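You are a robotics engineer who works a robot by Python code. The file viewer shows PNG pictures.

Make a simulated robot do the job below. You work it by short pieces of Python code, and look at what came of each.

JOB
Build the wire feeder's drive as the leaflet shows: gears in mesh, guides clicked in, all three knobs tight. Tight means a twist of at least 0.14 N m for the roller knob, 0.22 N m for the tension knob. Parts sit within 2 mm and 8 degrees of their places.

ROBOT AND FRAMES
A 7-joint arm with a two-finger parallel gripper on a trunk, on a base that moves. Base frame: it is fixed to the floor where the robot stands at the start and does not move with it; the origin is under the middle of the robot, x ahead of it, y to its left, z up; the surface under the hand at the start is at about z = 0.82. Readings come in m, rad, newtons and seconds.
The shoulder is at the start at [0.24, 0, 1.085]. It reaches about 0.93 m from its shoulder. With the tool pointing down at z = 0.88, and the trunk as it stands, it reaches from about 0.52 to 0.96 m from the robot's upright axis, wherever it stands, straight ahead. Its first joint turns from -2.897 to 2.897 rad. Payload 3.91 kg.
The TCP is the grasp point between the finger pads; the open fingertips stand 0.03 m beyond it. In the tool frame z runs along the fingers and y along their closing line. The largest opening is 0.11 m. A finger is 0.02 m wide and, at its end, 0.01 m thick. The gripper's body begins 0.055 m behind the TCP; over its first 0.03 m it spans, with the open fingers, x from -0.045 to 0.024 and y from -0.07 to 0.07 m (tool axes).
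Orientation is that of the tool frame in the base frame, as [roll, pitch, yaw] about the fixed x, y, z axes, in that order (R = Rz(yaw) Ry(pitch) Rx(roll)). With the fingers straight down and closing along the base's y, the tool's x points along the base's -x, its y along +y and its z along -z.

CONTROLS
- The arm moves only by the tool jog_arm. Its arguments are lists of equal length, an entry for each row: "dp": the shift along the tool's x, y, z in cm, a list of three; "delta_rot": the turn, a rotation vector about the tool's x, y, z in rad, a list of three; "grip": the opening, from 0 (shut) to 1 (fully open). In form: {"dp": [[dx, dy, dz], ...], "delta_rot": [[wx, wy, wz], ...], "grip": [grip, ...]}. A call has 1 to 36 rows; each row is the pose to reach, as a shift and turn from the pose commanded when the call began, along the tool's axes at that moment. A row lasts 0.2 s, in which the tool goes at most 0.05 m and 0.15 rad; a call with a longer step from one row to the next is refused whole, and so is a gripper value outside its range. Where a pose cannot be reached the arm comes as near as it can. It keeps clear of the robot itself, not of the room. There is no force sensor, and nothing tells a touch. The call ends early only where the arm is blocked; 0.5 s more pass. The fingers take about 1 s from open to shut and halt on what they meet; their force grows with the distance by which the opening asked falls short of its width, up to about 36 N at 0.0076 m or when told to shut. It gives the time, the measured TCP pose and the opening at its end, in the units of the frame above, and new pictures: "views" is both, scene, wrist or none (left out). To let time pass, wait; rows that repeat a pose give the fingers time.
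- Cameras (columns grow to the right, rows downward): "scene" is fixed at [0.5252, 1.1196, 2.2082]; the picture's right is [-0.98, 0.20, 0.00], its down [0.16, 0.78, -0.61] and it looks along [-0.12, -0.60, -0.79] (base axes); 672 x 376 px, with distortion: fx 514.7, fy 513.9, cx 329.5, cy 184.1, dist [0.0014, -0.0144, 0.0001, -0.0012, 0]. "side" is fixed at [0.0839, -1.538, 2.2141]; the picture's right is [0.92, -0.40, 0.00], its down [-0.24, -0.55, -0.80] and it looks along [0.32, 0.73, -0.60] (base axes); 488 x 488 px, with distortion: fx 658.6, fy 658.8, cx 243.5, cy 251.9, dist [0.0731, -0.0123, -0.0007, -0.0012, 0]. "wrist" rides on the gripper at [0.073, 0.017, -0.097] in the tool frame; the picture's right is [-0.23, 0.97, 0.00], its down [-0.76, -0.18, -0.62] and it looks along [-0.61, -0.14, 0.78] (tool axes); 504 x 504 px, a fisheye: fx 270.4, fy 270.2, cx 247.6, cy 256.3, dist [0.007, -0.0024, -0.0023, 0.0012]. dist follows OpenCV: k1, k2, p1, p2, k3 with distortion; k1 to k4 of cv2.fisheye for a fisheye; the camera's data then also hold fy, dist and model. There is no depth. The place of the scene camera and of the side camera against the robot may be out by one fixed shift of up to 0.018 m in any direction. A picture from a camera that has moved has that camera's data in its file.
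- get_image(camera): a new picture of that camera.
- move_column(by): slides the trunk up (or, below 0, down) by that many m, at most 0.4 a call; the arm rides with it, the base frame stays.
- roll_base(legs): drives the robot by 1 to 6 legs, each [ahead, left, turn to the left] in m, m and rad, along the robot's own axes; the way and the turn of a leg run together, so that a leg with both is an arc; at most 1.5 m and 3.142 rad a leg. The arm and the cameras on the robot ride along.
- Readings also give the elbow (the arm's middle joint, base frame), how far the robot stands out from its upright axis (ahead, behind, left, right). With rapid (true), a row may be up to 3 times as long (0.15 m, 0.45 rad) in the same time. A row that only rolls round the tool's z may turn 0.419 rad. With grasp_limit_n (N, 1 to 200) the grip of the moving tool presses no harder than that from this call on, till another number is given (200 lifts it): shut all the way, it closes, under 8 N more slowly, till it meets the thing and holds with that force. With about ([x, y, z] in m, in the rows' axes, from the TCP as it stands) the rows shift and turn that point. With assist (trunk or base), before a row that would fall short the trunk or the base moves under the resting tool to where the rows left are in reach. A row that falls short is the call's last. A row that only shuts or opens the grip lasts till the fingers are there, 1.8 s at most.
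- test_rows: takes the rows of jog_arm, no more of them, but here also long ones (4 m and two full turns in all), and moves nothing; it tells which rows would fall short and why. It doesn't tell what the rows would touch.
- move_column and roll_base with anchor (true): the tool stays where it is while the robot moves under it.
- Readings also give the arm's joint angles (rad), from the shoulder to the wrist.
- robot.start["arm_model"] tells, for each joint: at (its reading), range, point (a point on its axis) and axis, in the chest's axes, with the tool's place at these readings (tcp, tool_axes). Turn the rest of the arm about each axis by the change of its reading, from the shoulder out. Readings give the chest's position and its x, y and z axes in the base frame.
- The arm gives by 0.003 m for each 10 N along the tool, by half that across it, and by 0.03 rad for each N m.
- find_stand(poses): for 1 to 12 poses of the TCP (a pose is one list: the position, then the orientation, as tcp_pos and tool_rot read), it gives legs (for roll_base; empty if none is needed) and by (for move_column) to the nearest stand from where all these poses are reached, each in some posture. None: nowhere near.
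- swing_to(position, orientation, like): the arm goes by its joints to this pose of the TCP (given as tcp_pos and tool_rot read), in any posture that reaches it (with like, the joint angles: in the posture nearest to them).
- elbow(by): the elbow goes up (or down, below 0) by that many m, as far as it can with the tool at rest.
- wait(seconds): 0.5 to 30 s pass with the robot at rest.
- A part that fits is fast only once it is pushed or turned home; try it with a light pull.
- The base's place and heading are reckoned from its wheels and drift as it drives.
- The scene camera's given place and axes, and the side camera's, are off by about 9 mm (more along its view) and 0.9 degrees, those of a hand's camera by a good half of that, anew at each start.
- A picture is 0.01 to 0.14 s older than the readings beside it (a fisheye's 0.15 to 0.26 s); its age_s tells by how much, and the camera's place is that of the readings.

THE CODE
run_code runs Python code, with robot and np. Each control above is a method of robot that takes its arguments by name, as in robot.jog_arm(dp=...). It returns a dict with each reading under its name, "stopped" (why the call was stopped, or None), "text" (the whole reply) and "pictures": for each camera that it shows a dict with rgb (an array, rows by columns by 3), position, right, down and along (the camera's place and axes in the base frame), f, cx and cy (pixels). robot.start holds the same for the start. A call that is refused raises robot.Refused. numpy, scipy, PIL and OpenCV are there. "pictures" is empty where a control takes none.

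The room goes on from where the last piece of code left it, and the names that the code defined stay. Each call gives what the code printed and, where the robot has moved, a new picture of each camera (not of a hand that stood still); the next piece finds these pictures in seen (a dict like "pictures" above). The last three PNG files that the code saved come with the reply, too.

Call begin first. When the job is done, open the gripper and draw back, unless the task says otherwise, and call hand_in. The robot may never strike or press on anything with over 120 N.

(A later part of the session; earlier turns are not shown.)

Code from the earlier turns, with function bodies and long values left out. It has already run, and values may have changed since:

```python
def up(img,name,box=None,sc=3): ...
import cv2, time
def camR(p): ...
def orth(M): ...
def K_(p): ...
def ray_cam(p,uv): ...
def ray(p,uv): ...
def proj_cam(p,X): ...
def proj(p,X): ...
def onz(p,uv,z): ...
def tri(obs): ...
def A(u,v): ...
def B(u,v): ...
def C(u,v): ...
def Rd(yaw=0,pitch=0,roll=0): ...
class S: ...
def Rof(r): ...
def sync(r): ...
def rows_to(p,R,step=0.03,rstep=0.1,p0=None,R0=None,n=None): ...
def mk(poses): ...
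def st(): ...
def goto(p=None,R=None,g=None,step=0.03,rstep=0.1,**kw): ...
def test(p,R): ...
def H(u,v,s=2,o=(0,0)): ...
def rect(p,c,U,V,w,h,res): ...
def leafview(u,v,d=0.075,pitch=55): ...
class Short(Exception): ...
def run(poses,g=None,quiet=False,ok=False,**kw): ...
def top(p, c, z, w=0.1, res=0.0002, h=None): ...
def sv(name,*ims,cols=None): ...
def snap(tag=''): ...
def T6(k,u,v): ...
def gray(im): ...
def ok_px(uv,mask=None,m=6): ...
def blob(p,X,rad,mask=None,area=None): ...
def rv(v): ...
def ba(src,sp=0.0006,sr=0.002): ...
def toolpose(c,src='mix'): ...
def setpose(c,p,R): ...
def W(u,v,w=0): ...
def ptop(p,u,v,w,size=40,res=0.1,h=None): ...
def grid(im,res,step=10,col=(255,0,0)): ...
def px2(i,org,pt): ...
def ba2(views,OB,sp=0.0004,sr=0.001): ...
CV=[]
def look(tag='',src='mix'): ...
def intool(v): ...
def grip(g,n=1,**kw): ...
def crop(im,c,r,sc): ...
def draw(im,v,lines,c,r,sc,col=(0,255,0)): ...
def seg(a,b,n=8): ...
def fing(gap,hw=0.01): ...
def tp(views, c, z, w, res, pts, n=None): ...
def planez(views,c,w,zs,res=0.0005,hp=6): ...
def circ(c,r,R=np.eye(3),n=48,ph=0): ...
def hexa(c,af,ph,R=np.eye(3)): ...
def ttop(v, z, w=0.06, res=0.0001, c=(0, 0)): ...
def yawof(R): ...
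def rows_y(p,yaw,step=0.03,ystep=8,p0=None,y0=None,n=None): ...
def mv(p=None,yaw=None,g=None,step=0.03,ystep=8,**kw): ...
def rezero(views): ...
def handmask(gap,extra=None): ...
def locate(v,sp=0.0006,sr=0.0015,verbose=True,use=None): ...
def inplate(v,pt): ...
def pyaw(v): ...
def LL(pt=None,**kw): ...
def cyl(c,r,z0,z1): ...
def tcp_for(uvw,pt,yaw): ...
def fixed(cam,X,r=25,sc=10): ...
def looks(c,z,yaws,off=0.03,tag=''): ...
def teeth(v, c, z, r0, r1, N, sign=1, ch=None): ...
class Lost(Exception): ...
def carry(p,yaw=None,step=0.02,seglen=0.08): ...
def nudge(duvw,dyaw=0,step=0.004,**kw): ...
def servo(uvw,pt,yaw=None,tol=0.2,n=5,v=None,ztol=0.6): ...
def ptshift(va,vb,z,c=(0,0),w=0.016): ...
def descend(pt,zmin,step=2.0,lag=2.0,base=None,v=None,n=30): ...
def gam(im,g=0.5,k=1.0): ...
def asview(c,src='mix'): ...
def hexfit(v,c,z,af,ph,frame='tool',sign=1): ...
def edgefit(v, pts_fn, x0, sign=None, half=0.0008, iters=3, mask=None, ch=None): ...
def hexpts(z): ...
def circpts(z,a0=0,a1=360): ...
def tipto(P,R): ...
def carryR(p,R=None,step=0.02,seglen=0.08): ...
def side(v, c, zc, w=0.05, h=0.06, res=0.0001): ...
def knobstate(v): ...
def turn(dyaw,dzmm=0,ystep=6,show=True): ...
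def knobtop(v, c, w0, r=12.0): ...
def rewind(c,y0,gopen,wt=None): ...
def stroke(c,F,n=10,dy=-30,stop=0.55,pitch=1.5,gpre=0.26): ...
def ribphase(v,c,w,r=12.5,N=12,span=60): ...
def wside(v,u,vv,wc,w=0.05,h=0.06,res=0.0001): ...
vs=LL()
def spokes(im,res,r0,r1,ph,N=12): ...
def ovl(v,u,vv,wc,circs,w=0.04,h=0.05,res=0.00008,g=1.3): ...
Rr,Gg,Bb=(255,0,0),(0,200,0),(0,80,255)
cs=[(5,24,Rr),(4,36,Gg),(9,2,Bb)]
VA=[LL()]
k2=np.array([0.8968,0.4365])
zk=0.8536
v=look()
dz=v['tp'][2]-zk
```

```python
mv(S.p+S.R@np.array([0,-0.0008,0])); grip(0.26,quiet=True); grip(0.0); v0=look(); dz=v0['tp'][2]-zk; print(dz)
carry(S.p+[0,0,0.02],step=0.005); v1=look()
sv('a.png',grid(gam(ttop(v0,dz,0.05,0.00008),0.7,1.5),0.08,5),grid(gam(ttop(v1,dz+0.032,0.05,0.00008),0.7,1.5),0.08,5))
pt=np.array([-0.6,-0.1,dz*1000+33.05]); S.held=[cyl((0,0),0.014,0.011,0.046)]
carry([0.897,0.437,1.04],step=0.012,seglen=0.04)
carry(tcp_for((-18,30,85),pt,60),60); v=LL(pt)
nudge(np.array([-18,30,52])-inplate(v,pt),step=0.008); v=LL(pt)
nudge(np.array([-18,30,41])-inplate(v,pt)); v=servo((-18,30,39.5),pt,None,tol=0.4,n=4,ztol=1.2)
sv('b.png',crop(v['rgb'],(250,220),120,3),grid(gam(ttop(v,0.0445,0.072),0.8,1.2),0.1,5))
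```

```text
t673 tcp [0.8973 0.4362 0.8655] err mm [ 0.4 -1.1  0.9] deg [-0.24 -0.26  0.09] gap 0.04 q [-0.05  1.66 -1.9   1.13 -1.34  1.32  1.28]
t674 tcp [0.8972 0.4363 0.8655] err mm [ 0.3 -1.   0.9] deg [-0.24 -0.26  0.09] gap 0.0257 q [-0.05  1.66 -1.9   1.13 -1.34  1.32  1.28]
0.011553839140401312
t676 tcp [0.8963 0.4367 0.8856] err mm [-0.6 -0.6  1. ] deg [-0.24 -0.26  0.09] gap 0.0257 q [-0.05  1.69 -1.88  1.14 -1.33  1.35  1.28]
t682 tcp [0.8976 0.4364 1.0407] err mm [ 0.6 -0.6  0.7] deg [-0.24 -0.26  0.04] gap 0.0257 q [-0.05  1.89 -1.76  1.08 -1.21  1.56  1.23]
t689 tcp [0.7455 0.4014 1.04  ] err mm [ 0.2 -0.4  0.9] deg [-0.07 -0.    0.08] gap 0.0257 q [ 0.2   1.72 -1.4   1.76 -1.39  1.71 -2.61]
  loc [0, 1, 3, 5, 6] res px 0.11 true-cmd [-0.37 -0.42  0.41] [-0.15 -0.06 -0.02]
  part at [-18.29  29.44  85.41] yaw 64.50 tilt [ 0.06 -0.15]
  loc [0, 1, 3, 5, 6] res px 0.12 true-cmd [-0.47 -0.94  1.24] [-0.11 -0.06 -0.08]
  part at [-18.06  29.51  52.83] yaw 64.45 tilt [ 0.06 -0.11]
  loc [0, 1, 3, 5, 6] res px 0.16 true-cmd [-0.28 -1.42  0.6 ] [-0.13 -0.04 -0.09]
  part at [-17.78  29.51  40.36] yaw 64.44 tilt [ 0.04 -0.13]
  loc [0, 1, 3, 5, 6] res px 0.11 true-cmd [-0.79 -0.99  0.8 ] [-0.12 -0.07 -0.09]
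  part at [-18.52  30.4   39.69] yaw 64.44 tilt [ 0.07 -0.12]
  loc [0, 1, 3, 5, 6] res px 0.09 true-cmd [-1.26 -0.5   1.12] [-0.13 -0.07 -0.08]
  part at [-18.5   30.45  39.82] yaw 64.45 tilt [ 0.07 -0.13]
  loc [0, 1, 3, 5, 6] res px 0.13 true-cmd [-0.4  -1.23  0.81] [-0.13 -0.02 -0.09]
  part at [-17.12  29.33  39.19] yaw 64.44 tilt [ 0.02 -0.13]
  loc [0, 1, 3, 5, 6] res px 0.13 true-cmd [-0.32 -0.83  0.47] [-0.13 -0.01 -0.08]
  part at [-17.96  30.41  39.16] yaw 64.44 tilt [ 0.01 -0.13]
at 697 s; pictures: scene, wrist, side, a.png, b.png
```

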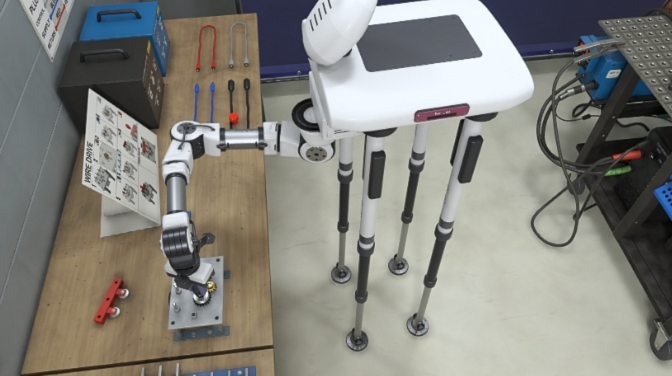

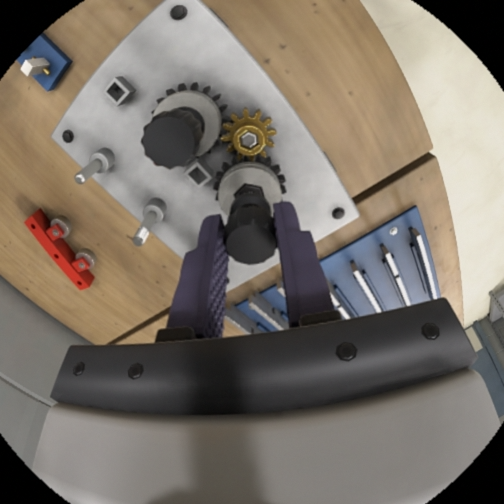

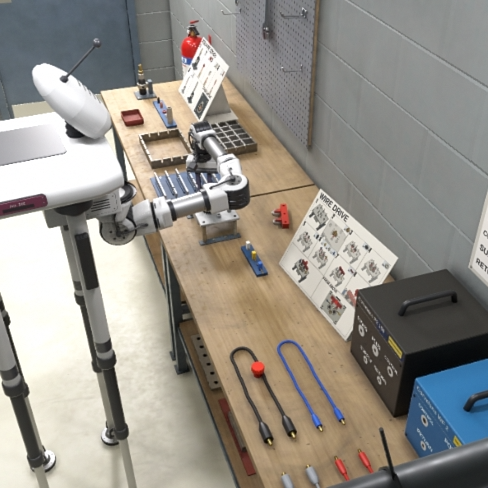

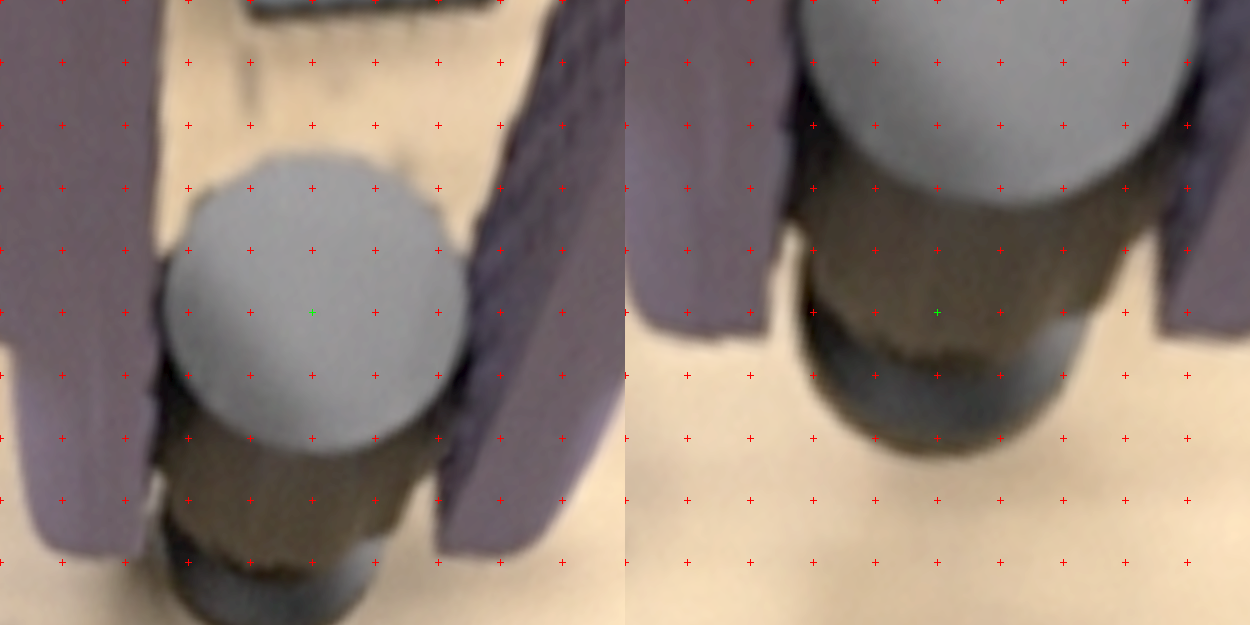

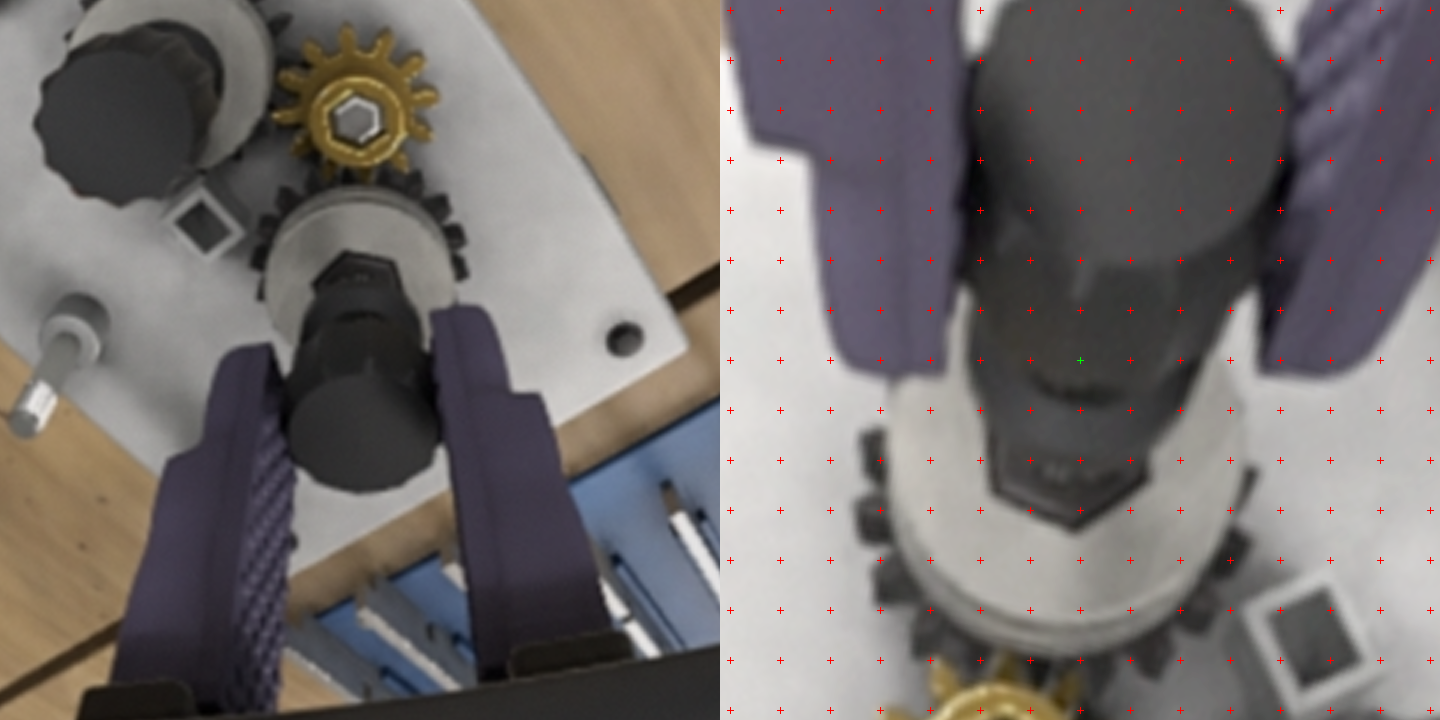

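```python
pt=np.array([-0.9,-0.1,pt[2]]); cL=(-18,30)
v=descend(pt,27,1.5,1.8,0.4)
print(*[x.round(2) for x in knobstate(v)])
```

```text
loc [0, 1, 3, 5, 6] res px 0.11 true-cmd [-0.34 -0.79  0.43] [-0.13 -0.01 -0.08]
  part at [-17.86  30.71  39.12] yaw 64.45 tilt [ 0.01 -0.13]
  loc [0, 1, 3, 5, 6] res px 0.28 true-cmd [-0.33 -0.86  0.46] [-0.09 -0.03 -0.09]
  part at [-17.83  30.67  37.65] yaw 64.44 tilt [ 0.03 -0.09]
  loc [0, 1, 3, 5, 6] res px 0.15 true-cmd [-0.62 -1.05  0.11] [-0.17 -0.02 -0.07]
  part at [-18.11  30.4   35.8 ] yaw 64.45 tilt [ 0.02 -0.17]
  loc [1, 3, 5, 6] res px 0.14 true-cmd [-0.75 -1.16  0.26] [-0.06 -0.09 -0.08]
  part at [-18.18  30.36  34.45] yaw 64.45 tilt [ 0.09 -0.06]
  loc [1, 3, 5, 6] res px 0.18 true-cmd [-0.67 -1.09  0.56] [-0.12 -0.05 -0.08]
  part at [-18.14  30.4   33.25] yaw 64.44 tilt [ 0.05 -0.12]
  loc [1, 3, 5, 6] res px 0.17 true-cmd [-0.73 -1.16  0.55] [-0.14 -0.05 -0.08]
  part at [-18.18  30.3   31.74] yaw 64.45 tilt [ 0.05 -0.14]
  loc [1, 3, 5, 6] res px 0.25 true-cmd [-0.79 -1.59  0.58] [-0.15  0.03 -0.08]
  part at [-18.27  29.86  30.27] yaw 64.44 tilt [-0.03 -0.15]
  loc [1, 3, 5, 6] res px 0.25 true-cmd [-0.84 -1.67  2.06] [-0.08 -0.04 -0.07]
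  part at [-18.27  29.83  30.25] yaw 64.45 tilt [ 0.04 -0.08]
  loc [1, 3, 5, 6] res px 0.21 true-cmd [-0.82 -1.65  3.54] [-0.13 -0.03 -0.08]
  part at [-18.26  29.82  30.23] yaw 64.44 tilt [ 0.03 -0.13]
  blocked
[-18.26  29.82  30.23] [-0.82 -1.65  3.54] [-0.13 -0.03 -0.08]
at 705 s; pictures: scene, wrist, side
```

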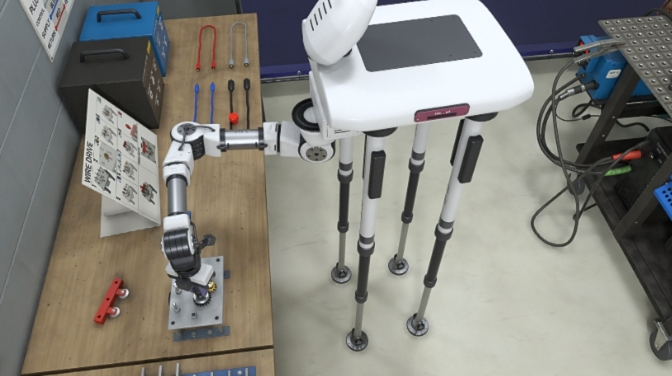

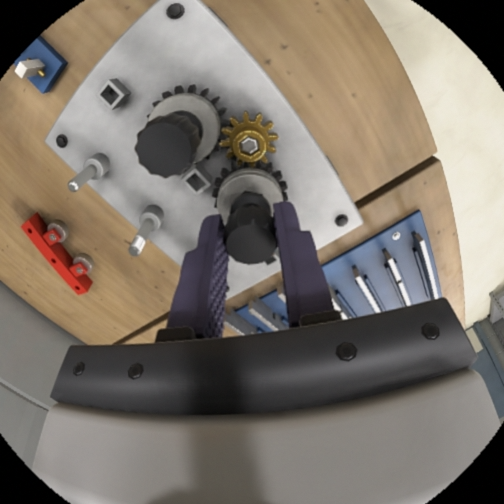

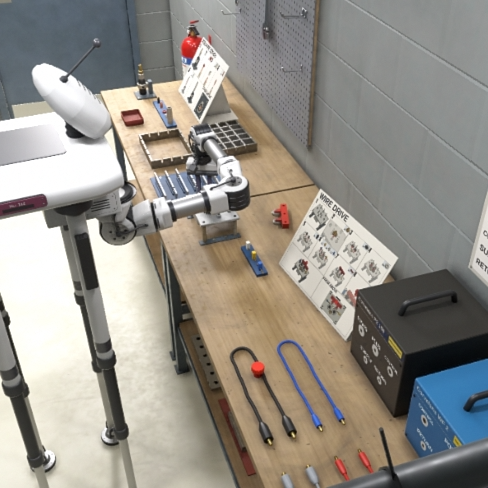

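```python
def firststroke(c,n=10,dy=-30,pitch=1.25):
    out=[]
    for i in range(n):
        off=np.array([pt[0],pt[1],0])/1000
        p=S.p+Rd(S.yaw)@off-Rd(S.yaw+dy)@off+[0,0,pitch*dy/360/1000]
        mv(p,S.yaw+dy,ystep=6,quiet=True); v=locate(look(src='meas'),verbose=False); a,b,cc=knobstate(v); out.append(v)
        print('yaw %.0f n%d'%(S.yaw,v['nb']),'knob',a.round(2),'lag',b.round(2),'twist %.2f'%cc[2],'gap',v['gap'])
        if cc[2]>0.8: break
    return out
nudge((0,0,1.0)); out=firststroke(cL)
b=knobstate(out[-1])[1][2]
nudge((0,0,b+1.5)); v=locate(look(src='meas'),verbose=False); print('pull',*[x.round(2) for x in knobstate(v)])
nudge((0,0,-1.8)); S.ktop=61.7
for k in range(2):
    v=rewind(cL,60,0.31); S.ktop=knobtop(v,cL,S.ktop)[0]
    out,t=stroke(cL,20,pitch=1.25,stop=0.5)
    if t: break
```

```text
yaw 30 n5 knob [-18.34  30.14  29.83] lag [-0.72 -1.22  2.25] twist 0.05 gap 0.0257
yaw 0 n4 knob [-18.31  30.12  29.66] lag [-0.79 -1.36  2.18] twist 0.05 gap 0.0257
yaw -30 n4 knob [-18.15  30.2   29.42] lag [-0.52 -1.31  2.04] twist 0.23 gap 0.0257
yaw -60 n4 knob [-18.04  30.19  29.23] lag [-0.5  -1.3   1.96] twist 0.10 gap 0.0257
yaw -90 n3 knob [-17.94  30.14  29.21] lag [-0.32 -1.41  2.04] twist -0.01 gap 0.0257
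yaw -120 n3 knob [-17.76  30.1   29.18] lag [-0.13 -1.4   2.11] twist 0.23 gap 0.0257
yaw -150 n6 knob [-17.77  30.1   29.01] lag [-0.25 -1.48  2.04] twist 0.28 gap 0.0257
yaw -180 n6 knob [-17.76  30.02  29.01] lag [-0.33 -1.64  2.15] twist -0.04 gap 0.0257
yaw -210 n5 knob [-17.9   29.94  28.87] lag [-0.38 -1.72  2.12] twist 0.15 gap 0.0257
yaw -240 n4 knob [-17.88  29.83  28.87] lag [-0.38 -1.86  2.22] twist -0.00 gap 0.0257
pull [-17.9   29.83  28.82] [-0.3  -1.82 -1.55] [0.07 0.17 0.03]
rewound [-18.3   29.82  73.84] knob top [61.72  0.08 52.  ]
closed [-18.4   29.88  73.83] [-0.61 -1.23  0.66] [ 0.06 -0.02 -0.15] 0.026
yaw 30 n5 tcp [-18.41  30.24  73.49] lag [-0.6  -0.86  0.43] twist 0.06 gap 0.026 top 61.39
yaw 0 n4 tcp [-18.2   30.41  73.17] lag [-0.37 -0.72  0.21] twist -0.18 gap 0.026 top 61.07
yaw -30 n4 tcp [-18.02  30.31  73.11] lag [-0.21 -0.83  0.26] twist 0.03 gap 0.026 top 61.07
yaw -60 n4 tcp [-17.9   30.3   72.92] lag [-0.09 -0.84  0.17] twist 0.19 gap 0.026 top 61.25
yaw -90 n3 tcp [-17.65  30.2   72.94] lag [ 0.16 -0.97  0.29] twist -0.07 gap 0.026 top 60.93
yaw -120 n3 tcp [-17.6   30.11  72.92] lag [ 0.2  -1.05  0.37] twist 0.15 gap 0.026 top 60.83
yaw -150 n6 tcp [-17.61  29.89  72.76] lag [ 0.17 -1.28  0.31] twist -0.18 gap 0.026 top 60.78
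yaw -180 n6 tcp [-17.73  29.83  72.68] lag [ 0.04 -1.33  0.34] twist 0.12 gap 0.026 top 60.62
yaw -210 n5 tcp [-17.86  29.72  72.56] lag [-0.09 -1.43  0.33] twist 0.12 gap 0.026 top 60.55
yaw -240 n4 tcp [-17.96  29.67  72.51] lag [-0.2  -1.47  0.38] twist 0.09 gap 0.026 top 60.43
rewound [-17.97  30.51  72.72] knob top [60.74  0.19 52.  ]
closed [-18.16  30.61  72.73] [-0.35 -1.05  0.6 ] [-0.19 -0.25 -0.17] 0.0264
yaw 30 n5 tcp [-17.84  30.76  72.33] lag [-0.02 -0.92  0.31] twist 0.16 gap 0.0264 top 60.38
yaw 0 n4 tcp [-17.53  30.51  72.09] lag [ 0.27 -1.2   0.17] twist 0.22 gap 0.0264 top 60.07
yaw -30 n4 tcp [-17.47  30.1   71.98] lag [ 0.3  -1.6   0.16] twist -0.09 gap 0.0264 top 60.02
yaw -60 n4 tcp [-17.49  29.83  71.77] lag [ 0.25 -1.87  0.06] twist 0.12 gap 0.0264 top 60.13
yaw -90 n3 tcp [-17.62  29.76  71.93] lag [ 0.11 -1.93  0.33] twist -0.12 gap 0.0264 top 59.89
yaw -120 n3 tcp [-17.74  29.63  71.78] lag [-0.01 -2.05  0.27] twist 0.22 gap 0.0263 top 59.86
yaw -150 n6 tcp [-18.16  29.61  71.64] lag [-0.43 -2.04  0.24] twist -0.22 gap 0.0264 top 59.82
yaw -180 n6 tcp [-18.23  30.08  71.52] lag [-0.47 -1.57  0.22] twist -0.21 gap 0.0264 top 59.66
yaw -210 n5 tcp [-18.41  30.21  71.36] lag [-0.64 -1.43  0.17] twist -0.22 gap 0.0264 top 59.53
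yaw -240 n4 tcp [-18.3   30.38  71.44] lag [-0.51 -1.27  0.35] twist 0.19 gap 0.0264 top 59.65
at 780 s; pictures: scene, wrist, side
```

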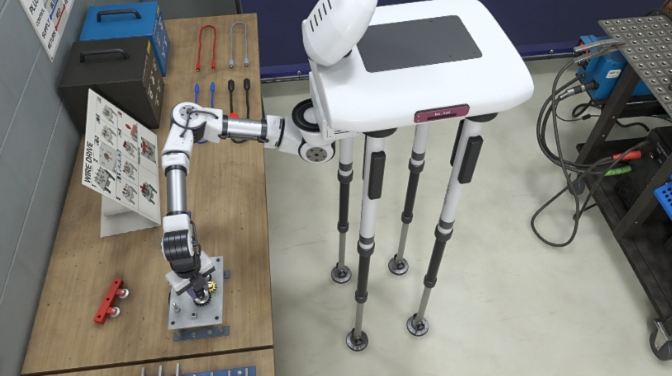

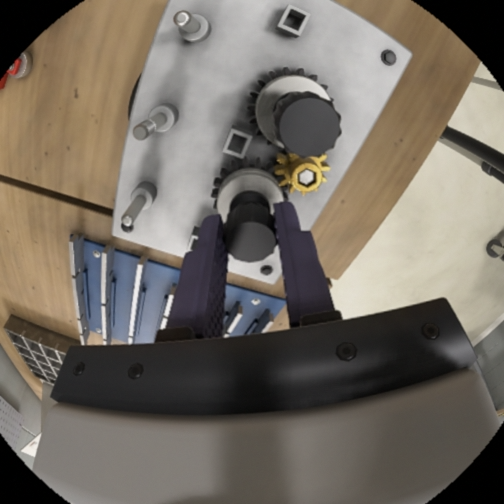

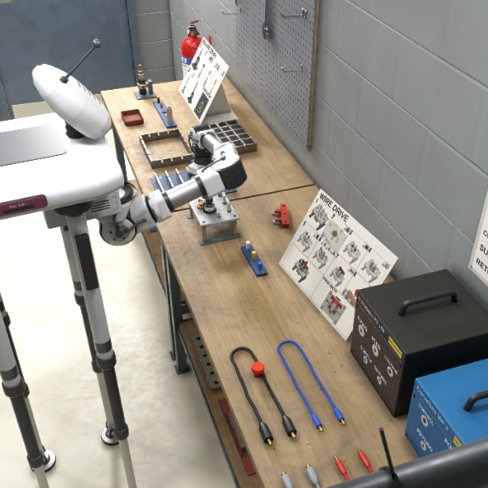

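```python
v=rewind(cL,30,0.31); S.ktop=knobtop(v,cL,S.ktop)[0]
out,t=stroke(cL,24,n=5,pitch=1.25,stop=0.5)
def fine(c,n,dy=-6,rr=12.0,pitch=0.0):
    o=[]
    for i in range(n):
        v=turn(dy,pitch*dy/360,ystep=3,show=False); a,b,cc=knobstate(v); o.append(v)
        print('yaw %.0f n%d'%(S.yaw,v['nb']),'tcp',inplate(v,(0,0,0)).round(2),'lag',b.round(2),'twist %.2f'%cc[2],'gap',v['gap'],'top %.2f'%knobtop(v,c,S.ktop,rr)[0],[float(x) for x in ribphase(v,c,S.ktop,rr+0.5)])
    return o
o2=fine(cL,14)
sv('b.png',*[spokes(gam(ptop(w,-18,30,56.5,40,0.11),0.7,1.8),0.11,14.5,18,0) for w in o2],cols=5)
```

```text
rewound [-17.82  29.71  70.77] knob top [59.57  0.15 60.  ]
closed [-18.17  30.21  70.79] [-0.53 -0.34 -0.3 ] [ 0.08  0.1  -0.12] 0.026
yaw 0 n4 tcp [-18.14  30.19  70.61] lag [-0.5  -0.36 -0.37] twist 0.15 gap 0.026 top 59.24
yaw -30 n4 tcp [-17.88  30.21  70.46] lag [-0.24 -0.36 -0.42] twist -0.12 gap 0.026 top 59.20
yaw -60 n4 tcp [-17.75  30.14  70.3 ] lag [-0.11 -0.44 -0.47] twist 0.19 gap 0.026 top 59.23
yaw -90 n3 tcp [-17.59  30.08  70.34] lag [ 0.04 -0.51 -0.33] twist 0.12 gap 0.026 top 59.12
yaw -120 n3 tcp [-17.64  29.94  70.19] lag [-0.02 -0.65 -0.38] twist 0.11 gap 0.026 top 58.89
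yaw -126 n4 tcp [-17.67  29.94  70.18] lag [-0.05 -0.65 -0.39] twist -0.01 gap 0.026 top 59.00 [1.3, 0.18]
yaw -132 n5 tcp [-17.72  29.89  70.08] lag [-0.11 -0.69 -0.48] twist 0.23 gap 0.026 top 58.80 [5.3, 0.16]
yaw -138 n5 tcp [-17.7   29.8   70.14] lag [-0.09 -0.78 -0.42] twist 0.20 gap 0.026 top 58.92 [11.9, 0.06]
yaw -144 n5 tcp [-17.71  29.79  70.04] lag [-0.1  -0.79 -0.52] twist 0.39 gap 0.026 top 58.88 [19.2, 0.08]
yaw -150 n6 tcp [-17.67  29.88  70.09] lag [-0.05 -0.71 -0.48] twist 0.34 gap 0.026 top 58.82 [14.1, 0.02]
yaw -156 n6 tcp [-17.34  30.08  70.14] lag [ 0.29 -0.54 -0.42] twist 0.20 gap 0.0259 top 58.74 [14.2, 0.06]
yaw -162 n6 tcp [-17.13  30.1   70.29] lag [ 0.5  -0.53 -0.28] twist 0.26 gap 0.0258 top 58.68 [10.4, 0.05]
yaw -168 n6 tcp [-17.69  29.77  70.28] lag [-0.09 -0.81 -0.29] twist 0.45 gap 0.0257 top 58.73 [17.3, 0.04]
yaw -174 n7 tcp [-18.25  29.61  70.27] lag [-0.65 -0.93 -0.29] twist 0.73 gap 0.0258 top 58.69 [12.9, 0.08]
yaw -180 n6 tcp [-17.45  29.91  70.38] lag [ 0.16 -0.7  -0.19] twist 0.64 gap 0.0259 top 58.79 [10.1, 0.05]
yaw -186 n6 tcp [-17.58  29.81  70.4 ] lag [ 0.02 -0.79 -0.17] twist 0.48 gap 0.0259 top 58.89 [16.9, 0.04]
yaw -192 n6 tcp [-17.96  29.89  70.45] lag [-0.34 -0.67 -0.12] twist 0.06 gap 0.026 top 58.89 [13.1, 0.03]
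yaw -198 n6 tcp [-17.05  29.58  70.58] lag [ 0.54 -1.05  0.01] twist 0.60 gap 0.0257 top 58.86 [8.7, 0.03]
yaw -204 n5 tcp [-17.72  29.85  70.56] lag [-0.11 -0.73 -0.01] twist 0.88 gap 0.026 top 58.90 [17.2, 0.04]
at 816 s; pictures: scene, wrist, side, b.png
```

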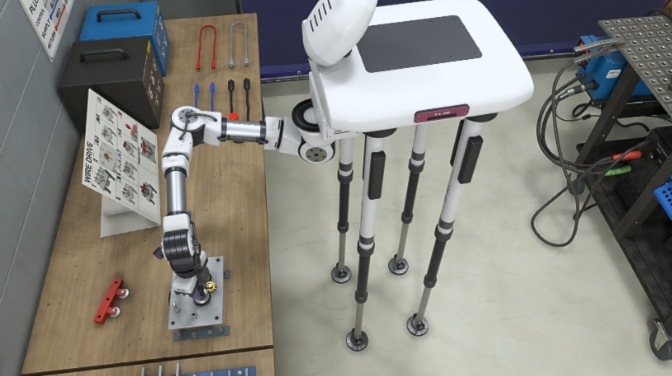

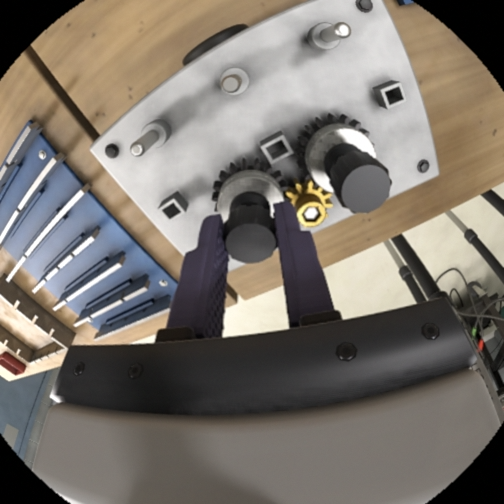

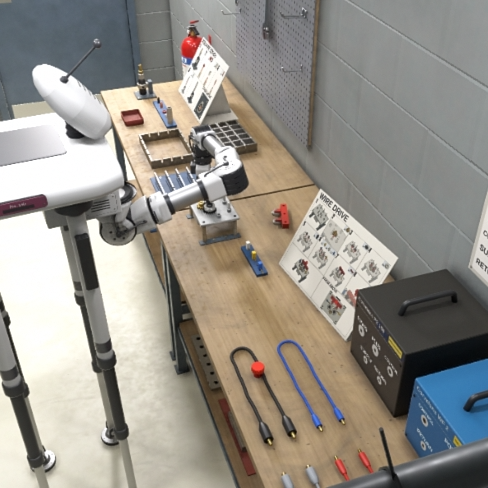

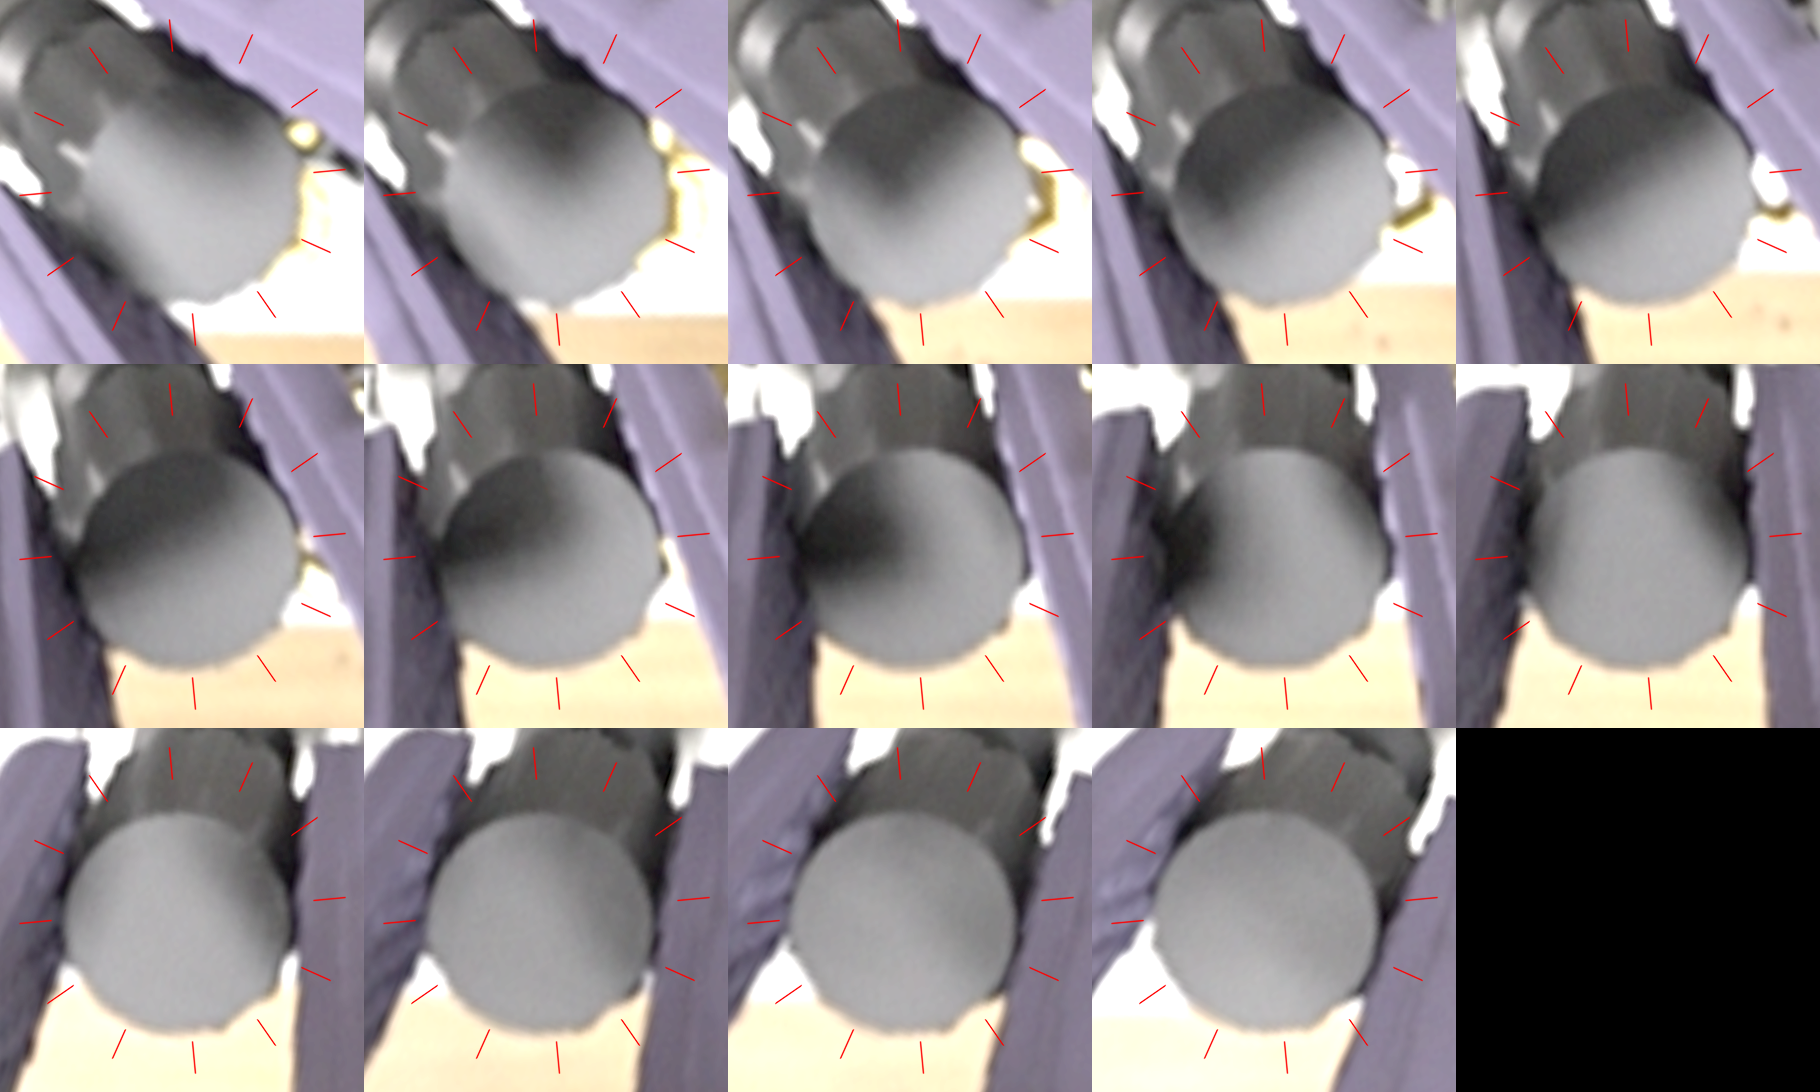

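```python
grip(0.31,quiet=True); nudge((0,0,55),step=0.012); S.held=None
mv(None,-90,g=1.0,ystep=20,quiet=True,grasp_limit_n=200); v=LL()
mv([0.80,0.2,1.03],-60,quiet=True)
gh=np.array([0.812,0.112])
VH=[]
for p,y in (([0.81,0.13,0.93],0),([0.80,0.07,0.93],-90),([0.80,0.15,0.94],-90),([0.775,0.13,0.94],-170)):
    mv(p,y,quiet=True); VH.append(look()); st()
sv('a.png',*[grid(top(v,gh,0.86,0.2,0.00025,0.08),0.25,10) for v in VH],cols=2)
sv('b.png',*[v['rgb'] for v in VH],cols=2)
```

```text
loc [0, 1, 2, 4, 5, 6] res px 0.23 true-cmd [ 0.57 -1.26  0.01] [-0.    0.06 -0.01]
t825 tcp [0.8113 0.1286 0.9307] err mm [ 1.3 -1.4  0.7] deg [-0.21  0.11 -0.03] gap 0.11 q [ 0.89  1.55 -1.53  1.98 -1.58  1.62 -2.04]
t828 tcp [0.8006 0.0694 0.9311] err mm [ 0.6 -0.6  1.1] deg [ 0.   -0.03  0.18] gap 0.11 q [ 1.04  1.56 -1.5   2.03 -1.55  1.63 -0.58]
t830 tcp [0.8005 0.1488 0.9431] err mm [ 0.5 -1.2  3.1] deg [ 0.06 -0.09  0.18] gap 0.11 q [ 0.85  1.59 -1.49  2.01 -1.52  1.63 -0.42]
t832 tcp [0.7757 0.1289 0.9417] err mm [ 0.7 -1.1  1.7] deg [-0.13 -0.14 -0.15] gap 0.11 q [ 0.94  1.59 -1.51  2.1  -1.52  1.61  0.99]
at 832 s; pictures: scene, wrist, side, a.png, b.png
```

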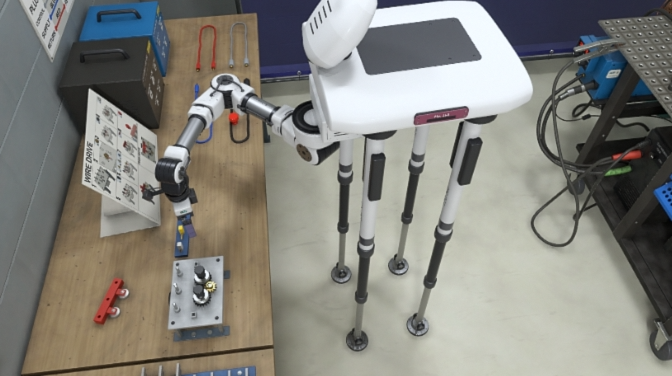

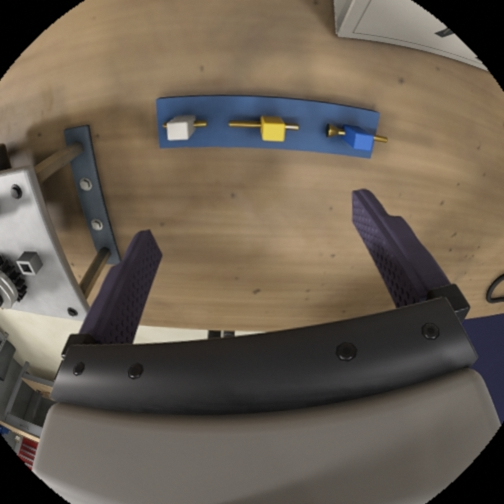

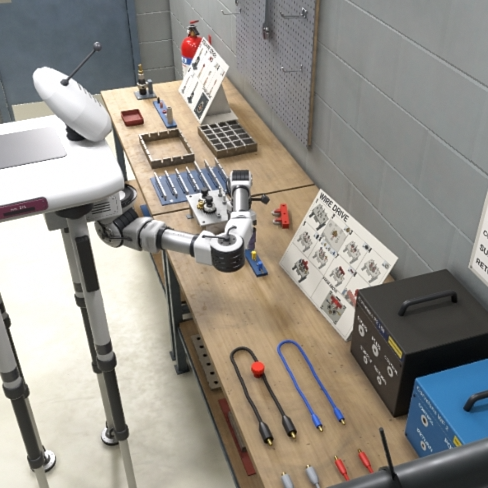

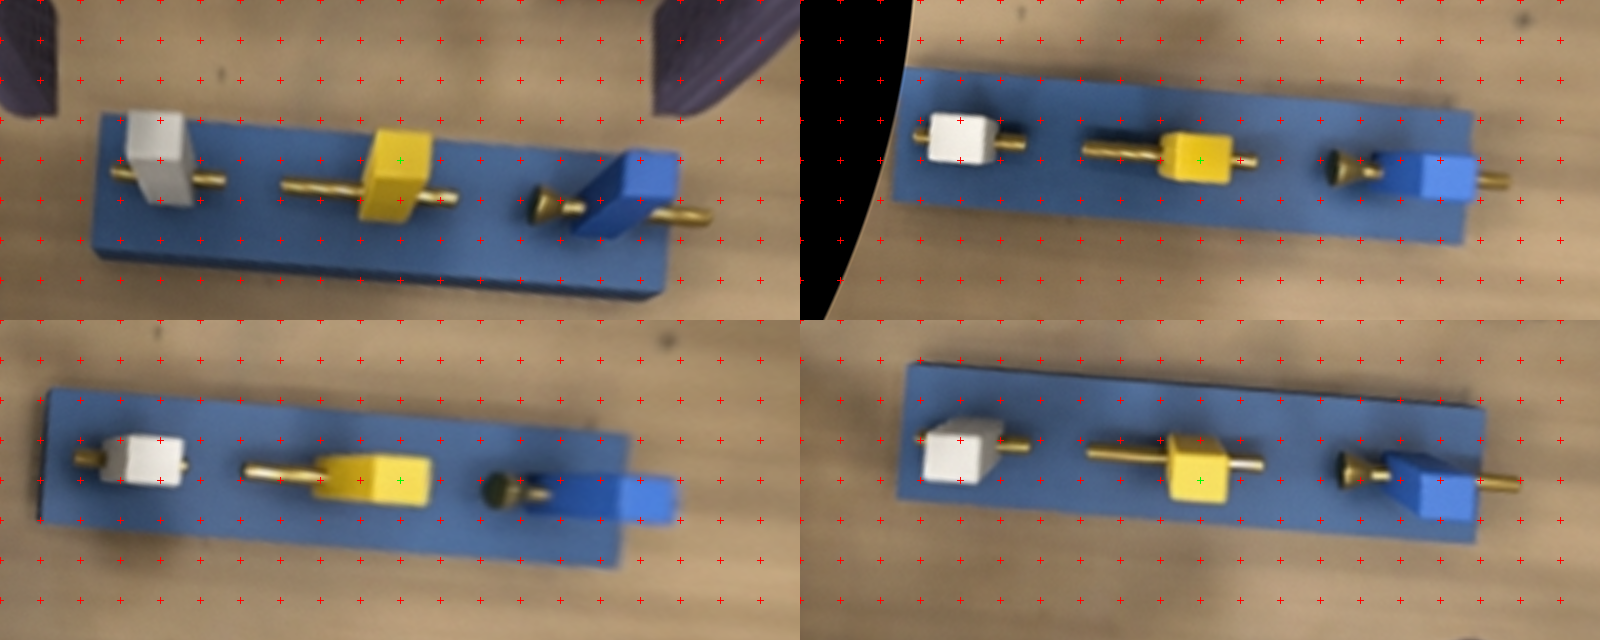

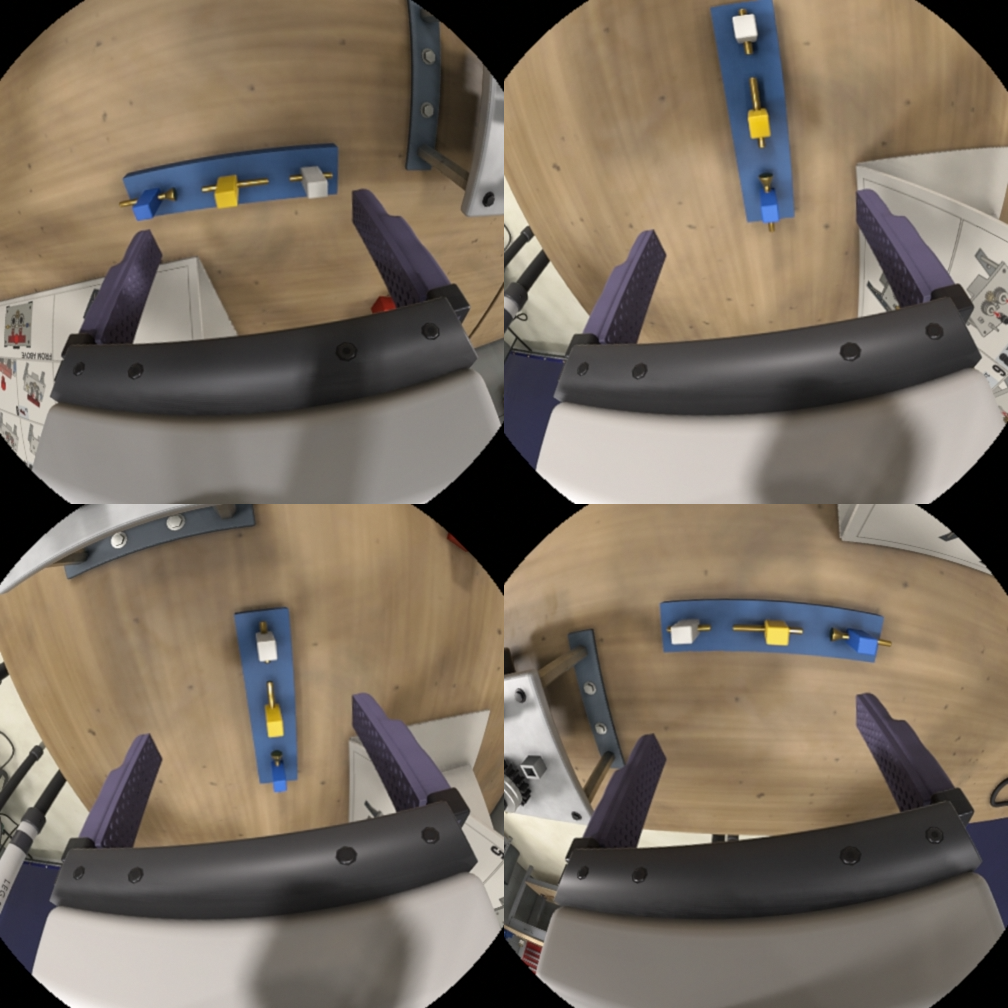

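```python
def tpr(views,c,z,w,h,res,pts):
    nx=len(np.arange(-w/2,w/2,res)); ny=len(np.arange(-h/2,h/2,res)); obs=[]
    for v,p_ in zip(views,pts):
        if p_ is None: continue
        obs.append((v,proj(v,[c[0]-(p_[1]%ny*res-h/2),c[1]-(p_[0]%nx*res-w/2),z])[0]))
    return tri(obs)
GP={}
for k,pts in dict(white=[(155,136),(955,138),(154,460),(952,459)],yellow=[(403,154),(1204,158),(402,480),(1199,478)],blue=[(650,174),(1448,177),(647,500),(1446,497)]).items():
    GP[k],e=tpr(VH,gh,0.86,0.2,0.08,0.00025,pts); print(k,GP[k],e)
zg=np.mean([g[2] for g in GP.values()])
def pickguide(k):
    g=GP[k]; mv([g[0],g[1],0.925],-94.6,g=0.22,quiet=True)
    mv([g[0],g[1],zg+0.016],step=0.008); v=look(); print(v['tp']); return v
v=pickguide('yellow'); dz=v['tp'][2]-zg
sv('a.png',grid(ttop(v,dz,0.05,0.00008),0.08,5),crop(v['rgb'],(250,215),50,6))
```

```text
white [0.8174 0.1734 0.8608] [array([ 0.4, -0.4]), array([-0.3, -0.4]), array([0.7, 0.3]), array([ 0.6, -0. ])]
yellow [0.8125 0.1118 0.8612] [array([ 0.3, -0.6]), array([-0.2, -0.9]), array([0.8, 0.4]), array([0.8, 0.4])]
blue [0.8077 0.0506 0.8609] [array([ 0.5, -0.7]), array([-0.2, -0.1]), array([0.8, 0.3]), array([0.3, 0.4])]
t836 tcp [0.813  0.1096 0.8787] err mm [ 0.5 -2.2  1.7] deg [-0.11  0.04 -0.09] gap 0.0241 q [ 0.93  1.51 -1.63  1.98 -1.65  1.54 -0.44]
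[0.813  0.1103 0.8779]
at 837 s; pictures: scene, wrist, side, a.png
```

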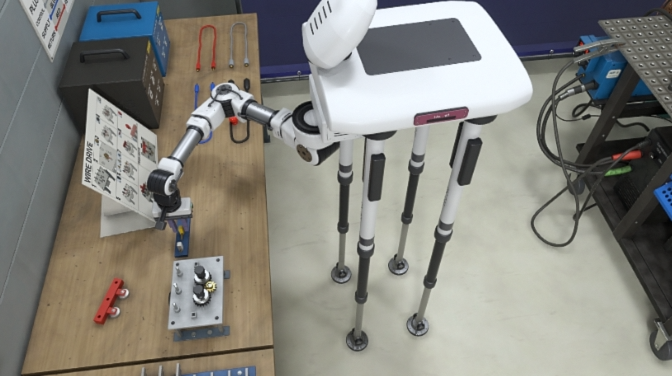

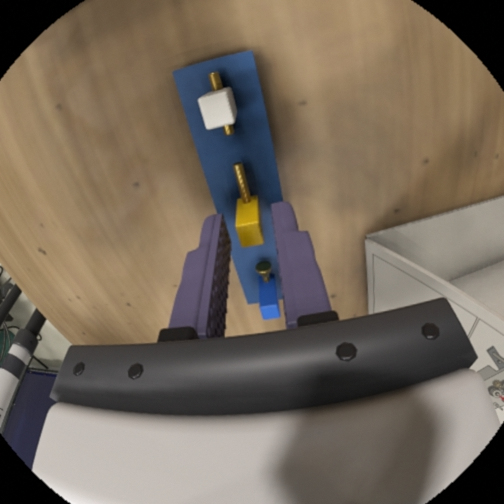

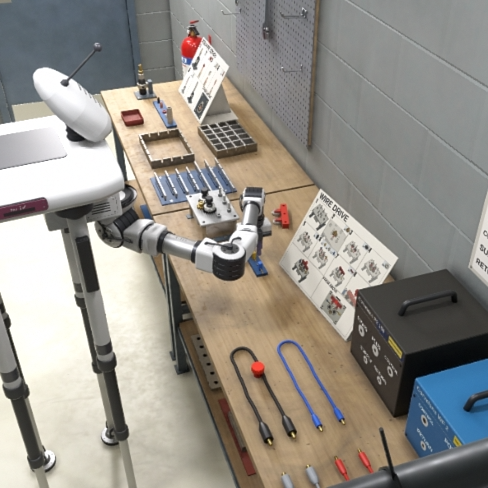

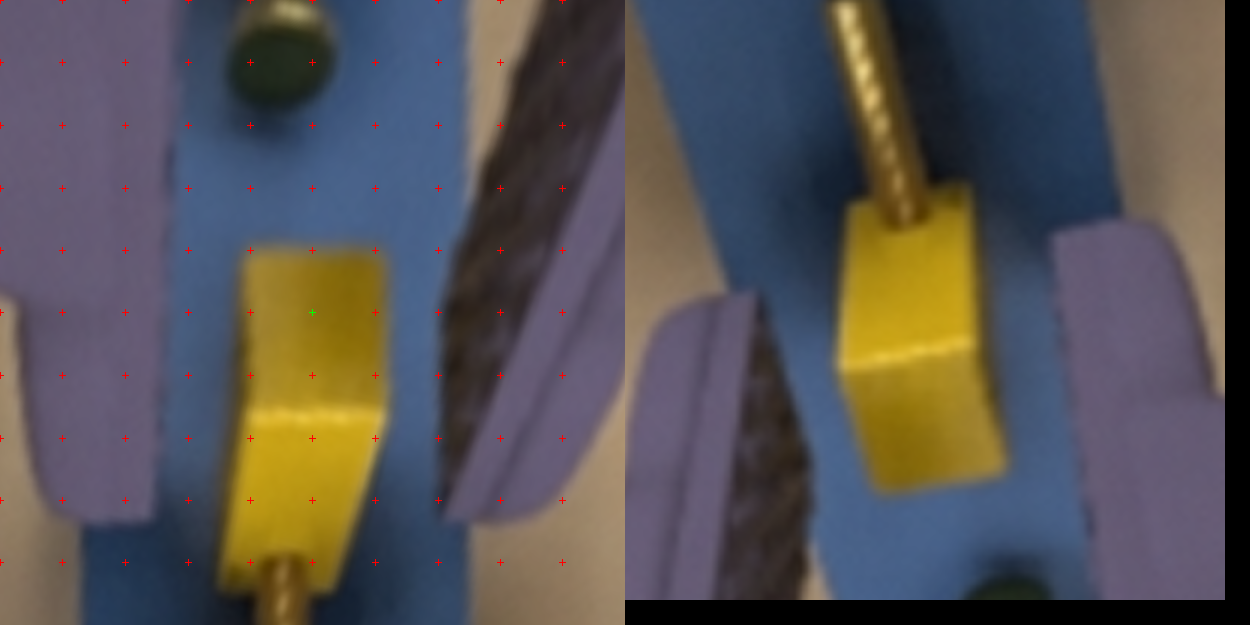

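```python
mv(S.p+S.R@np.array([0.0013,-0.0003,0.0008])); grip(0.15,quiet=True); grip(0.0); v0=look(); dz=v0['tp'][2]-zg; print(dz)
carry(S.p+[0,0,0.012],step=0.002); v1=look()
carry(S.p+[0,0,0.02],step=0.005); v2=look()
def boxl(c,a,b,z0,z1):
    L=[]
    for z in (z0,z1): L.append(np.array([[c[0]+sx*a,c[1]+sy*b,z] for sx,sy in ((1,1),(1,-1),(-1,-1),(-1,1),(1,1))])/1000)
    return L
sv('a.png',*[grid(ttop(w,dz,0.05,0.0001,(0.008,0)),0.1,5) for w in (v0,v1,v2)])
sv('b.png',*[crop(w['rgb'],(250,215),50,5) for w in (v0,v1,v2)])
```

```text
t837 tcp [0.8129 0.1118 0.8777] err mm [ 0.6 -1.4  1.5] deg [-0.11  0.04 -0.09] gap 0.0241 q [ 0.92  1.51 -1.63  1.98 -1.65  1.54 -0.43]
t838 tcp [0.813  0.1119 0.8777] err mm [ 0.7 -1.3  1.5] deg [-0.12 -0.02 -0.09] gap 0.0111 q [ 0.92  1.51 -1.63  1.98 -1.65  1.54 -0.43]
0.01609199457353927
t841 tcp [0.8134 0.1114 0.8885] err mm [ 1.1 -1.8  0.3] deg [-0.11  0.04 -0.09] gap 0.0111 q [ 0.92  1.52 -1.61  1.98 -1.63  1.56 -0.43]
t842 tcp [0.8117 0.1122 0.9107] err mm [-0.6 -1.   2.5] deg [-0.11  0.04 -0.09] gap 0.0111 q [ 0.92  1.55 -1.57  1.98 -1.59  1.58 -0.43]
at 843 s; pictures: scene, wrist, side, a.png, b.png
```

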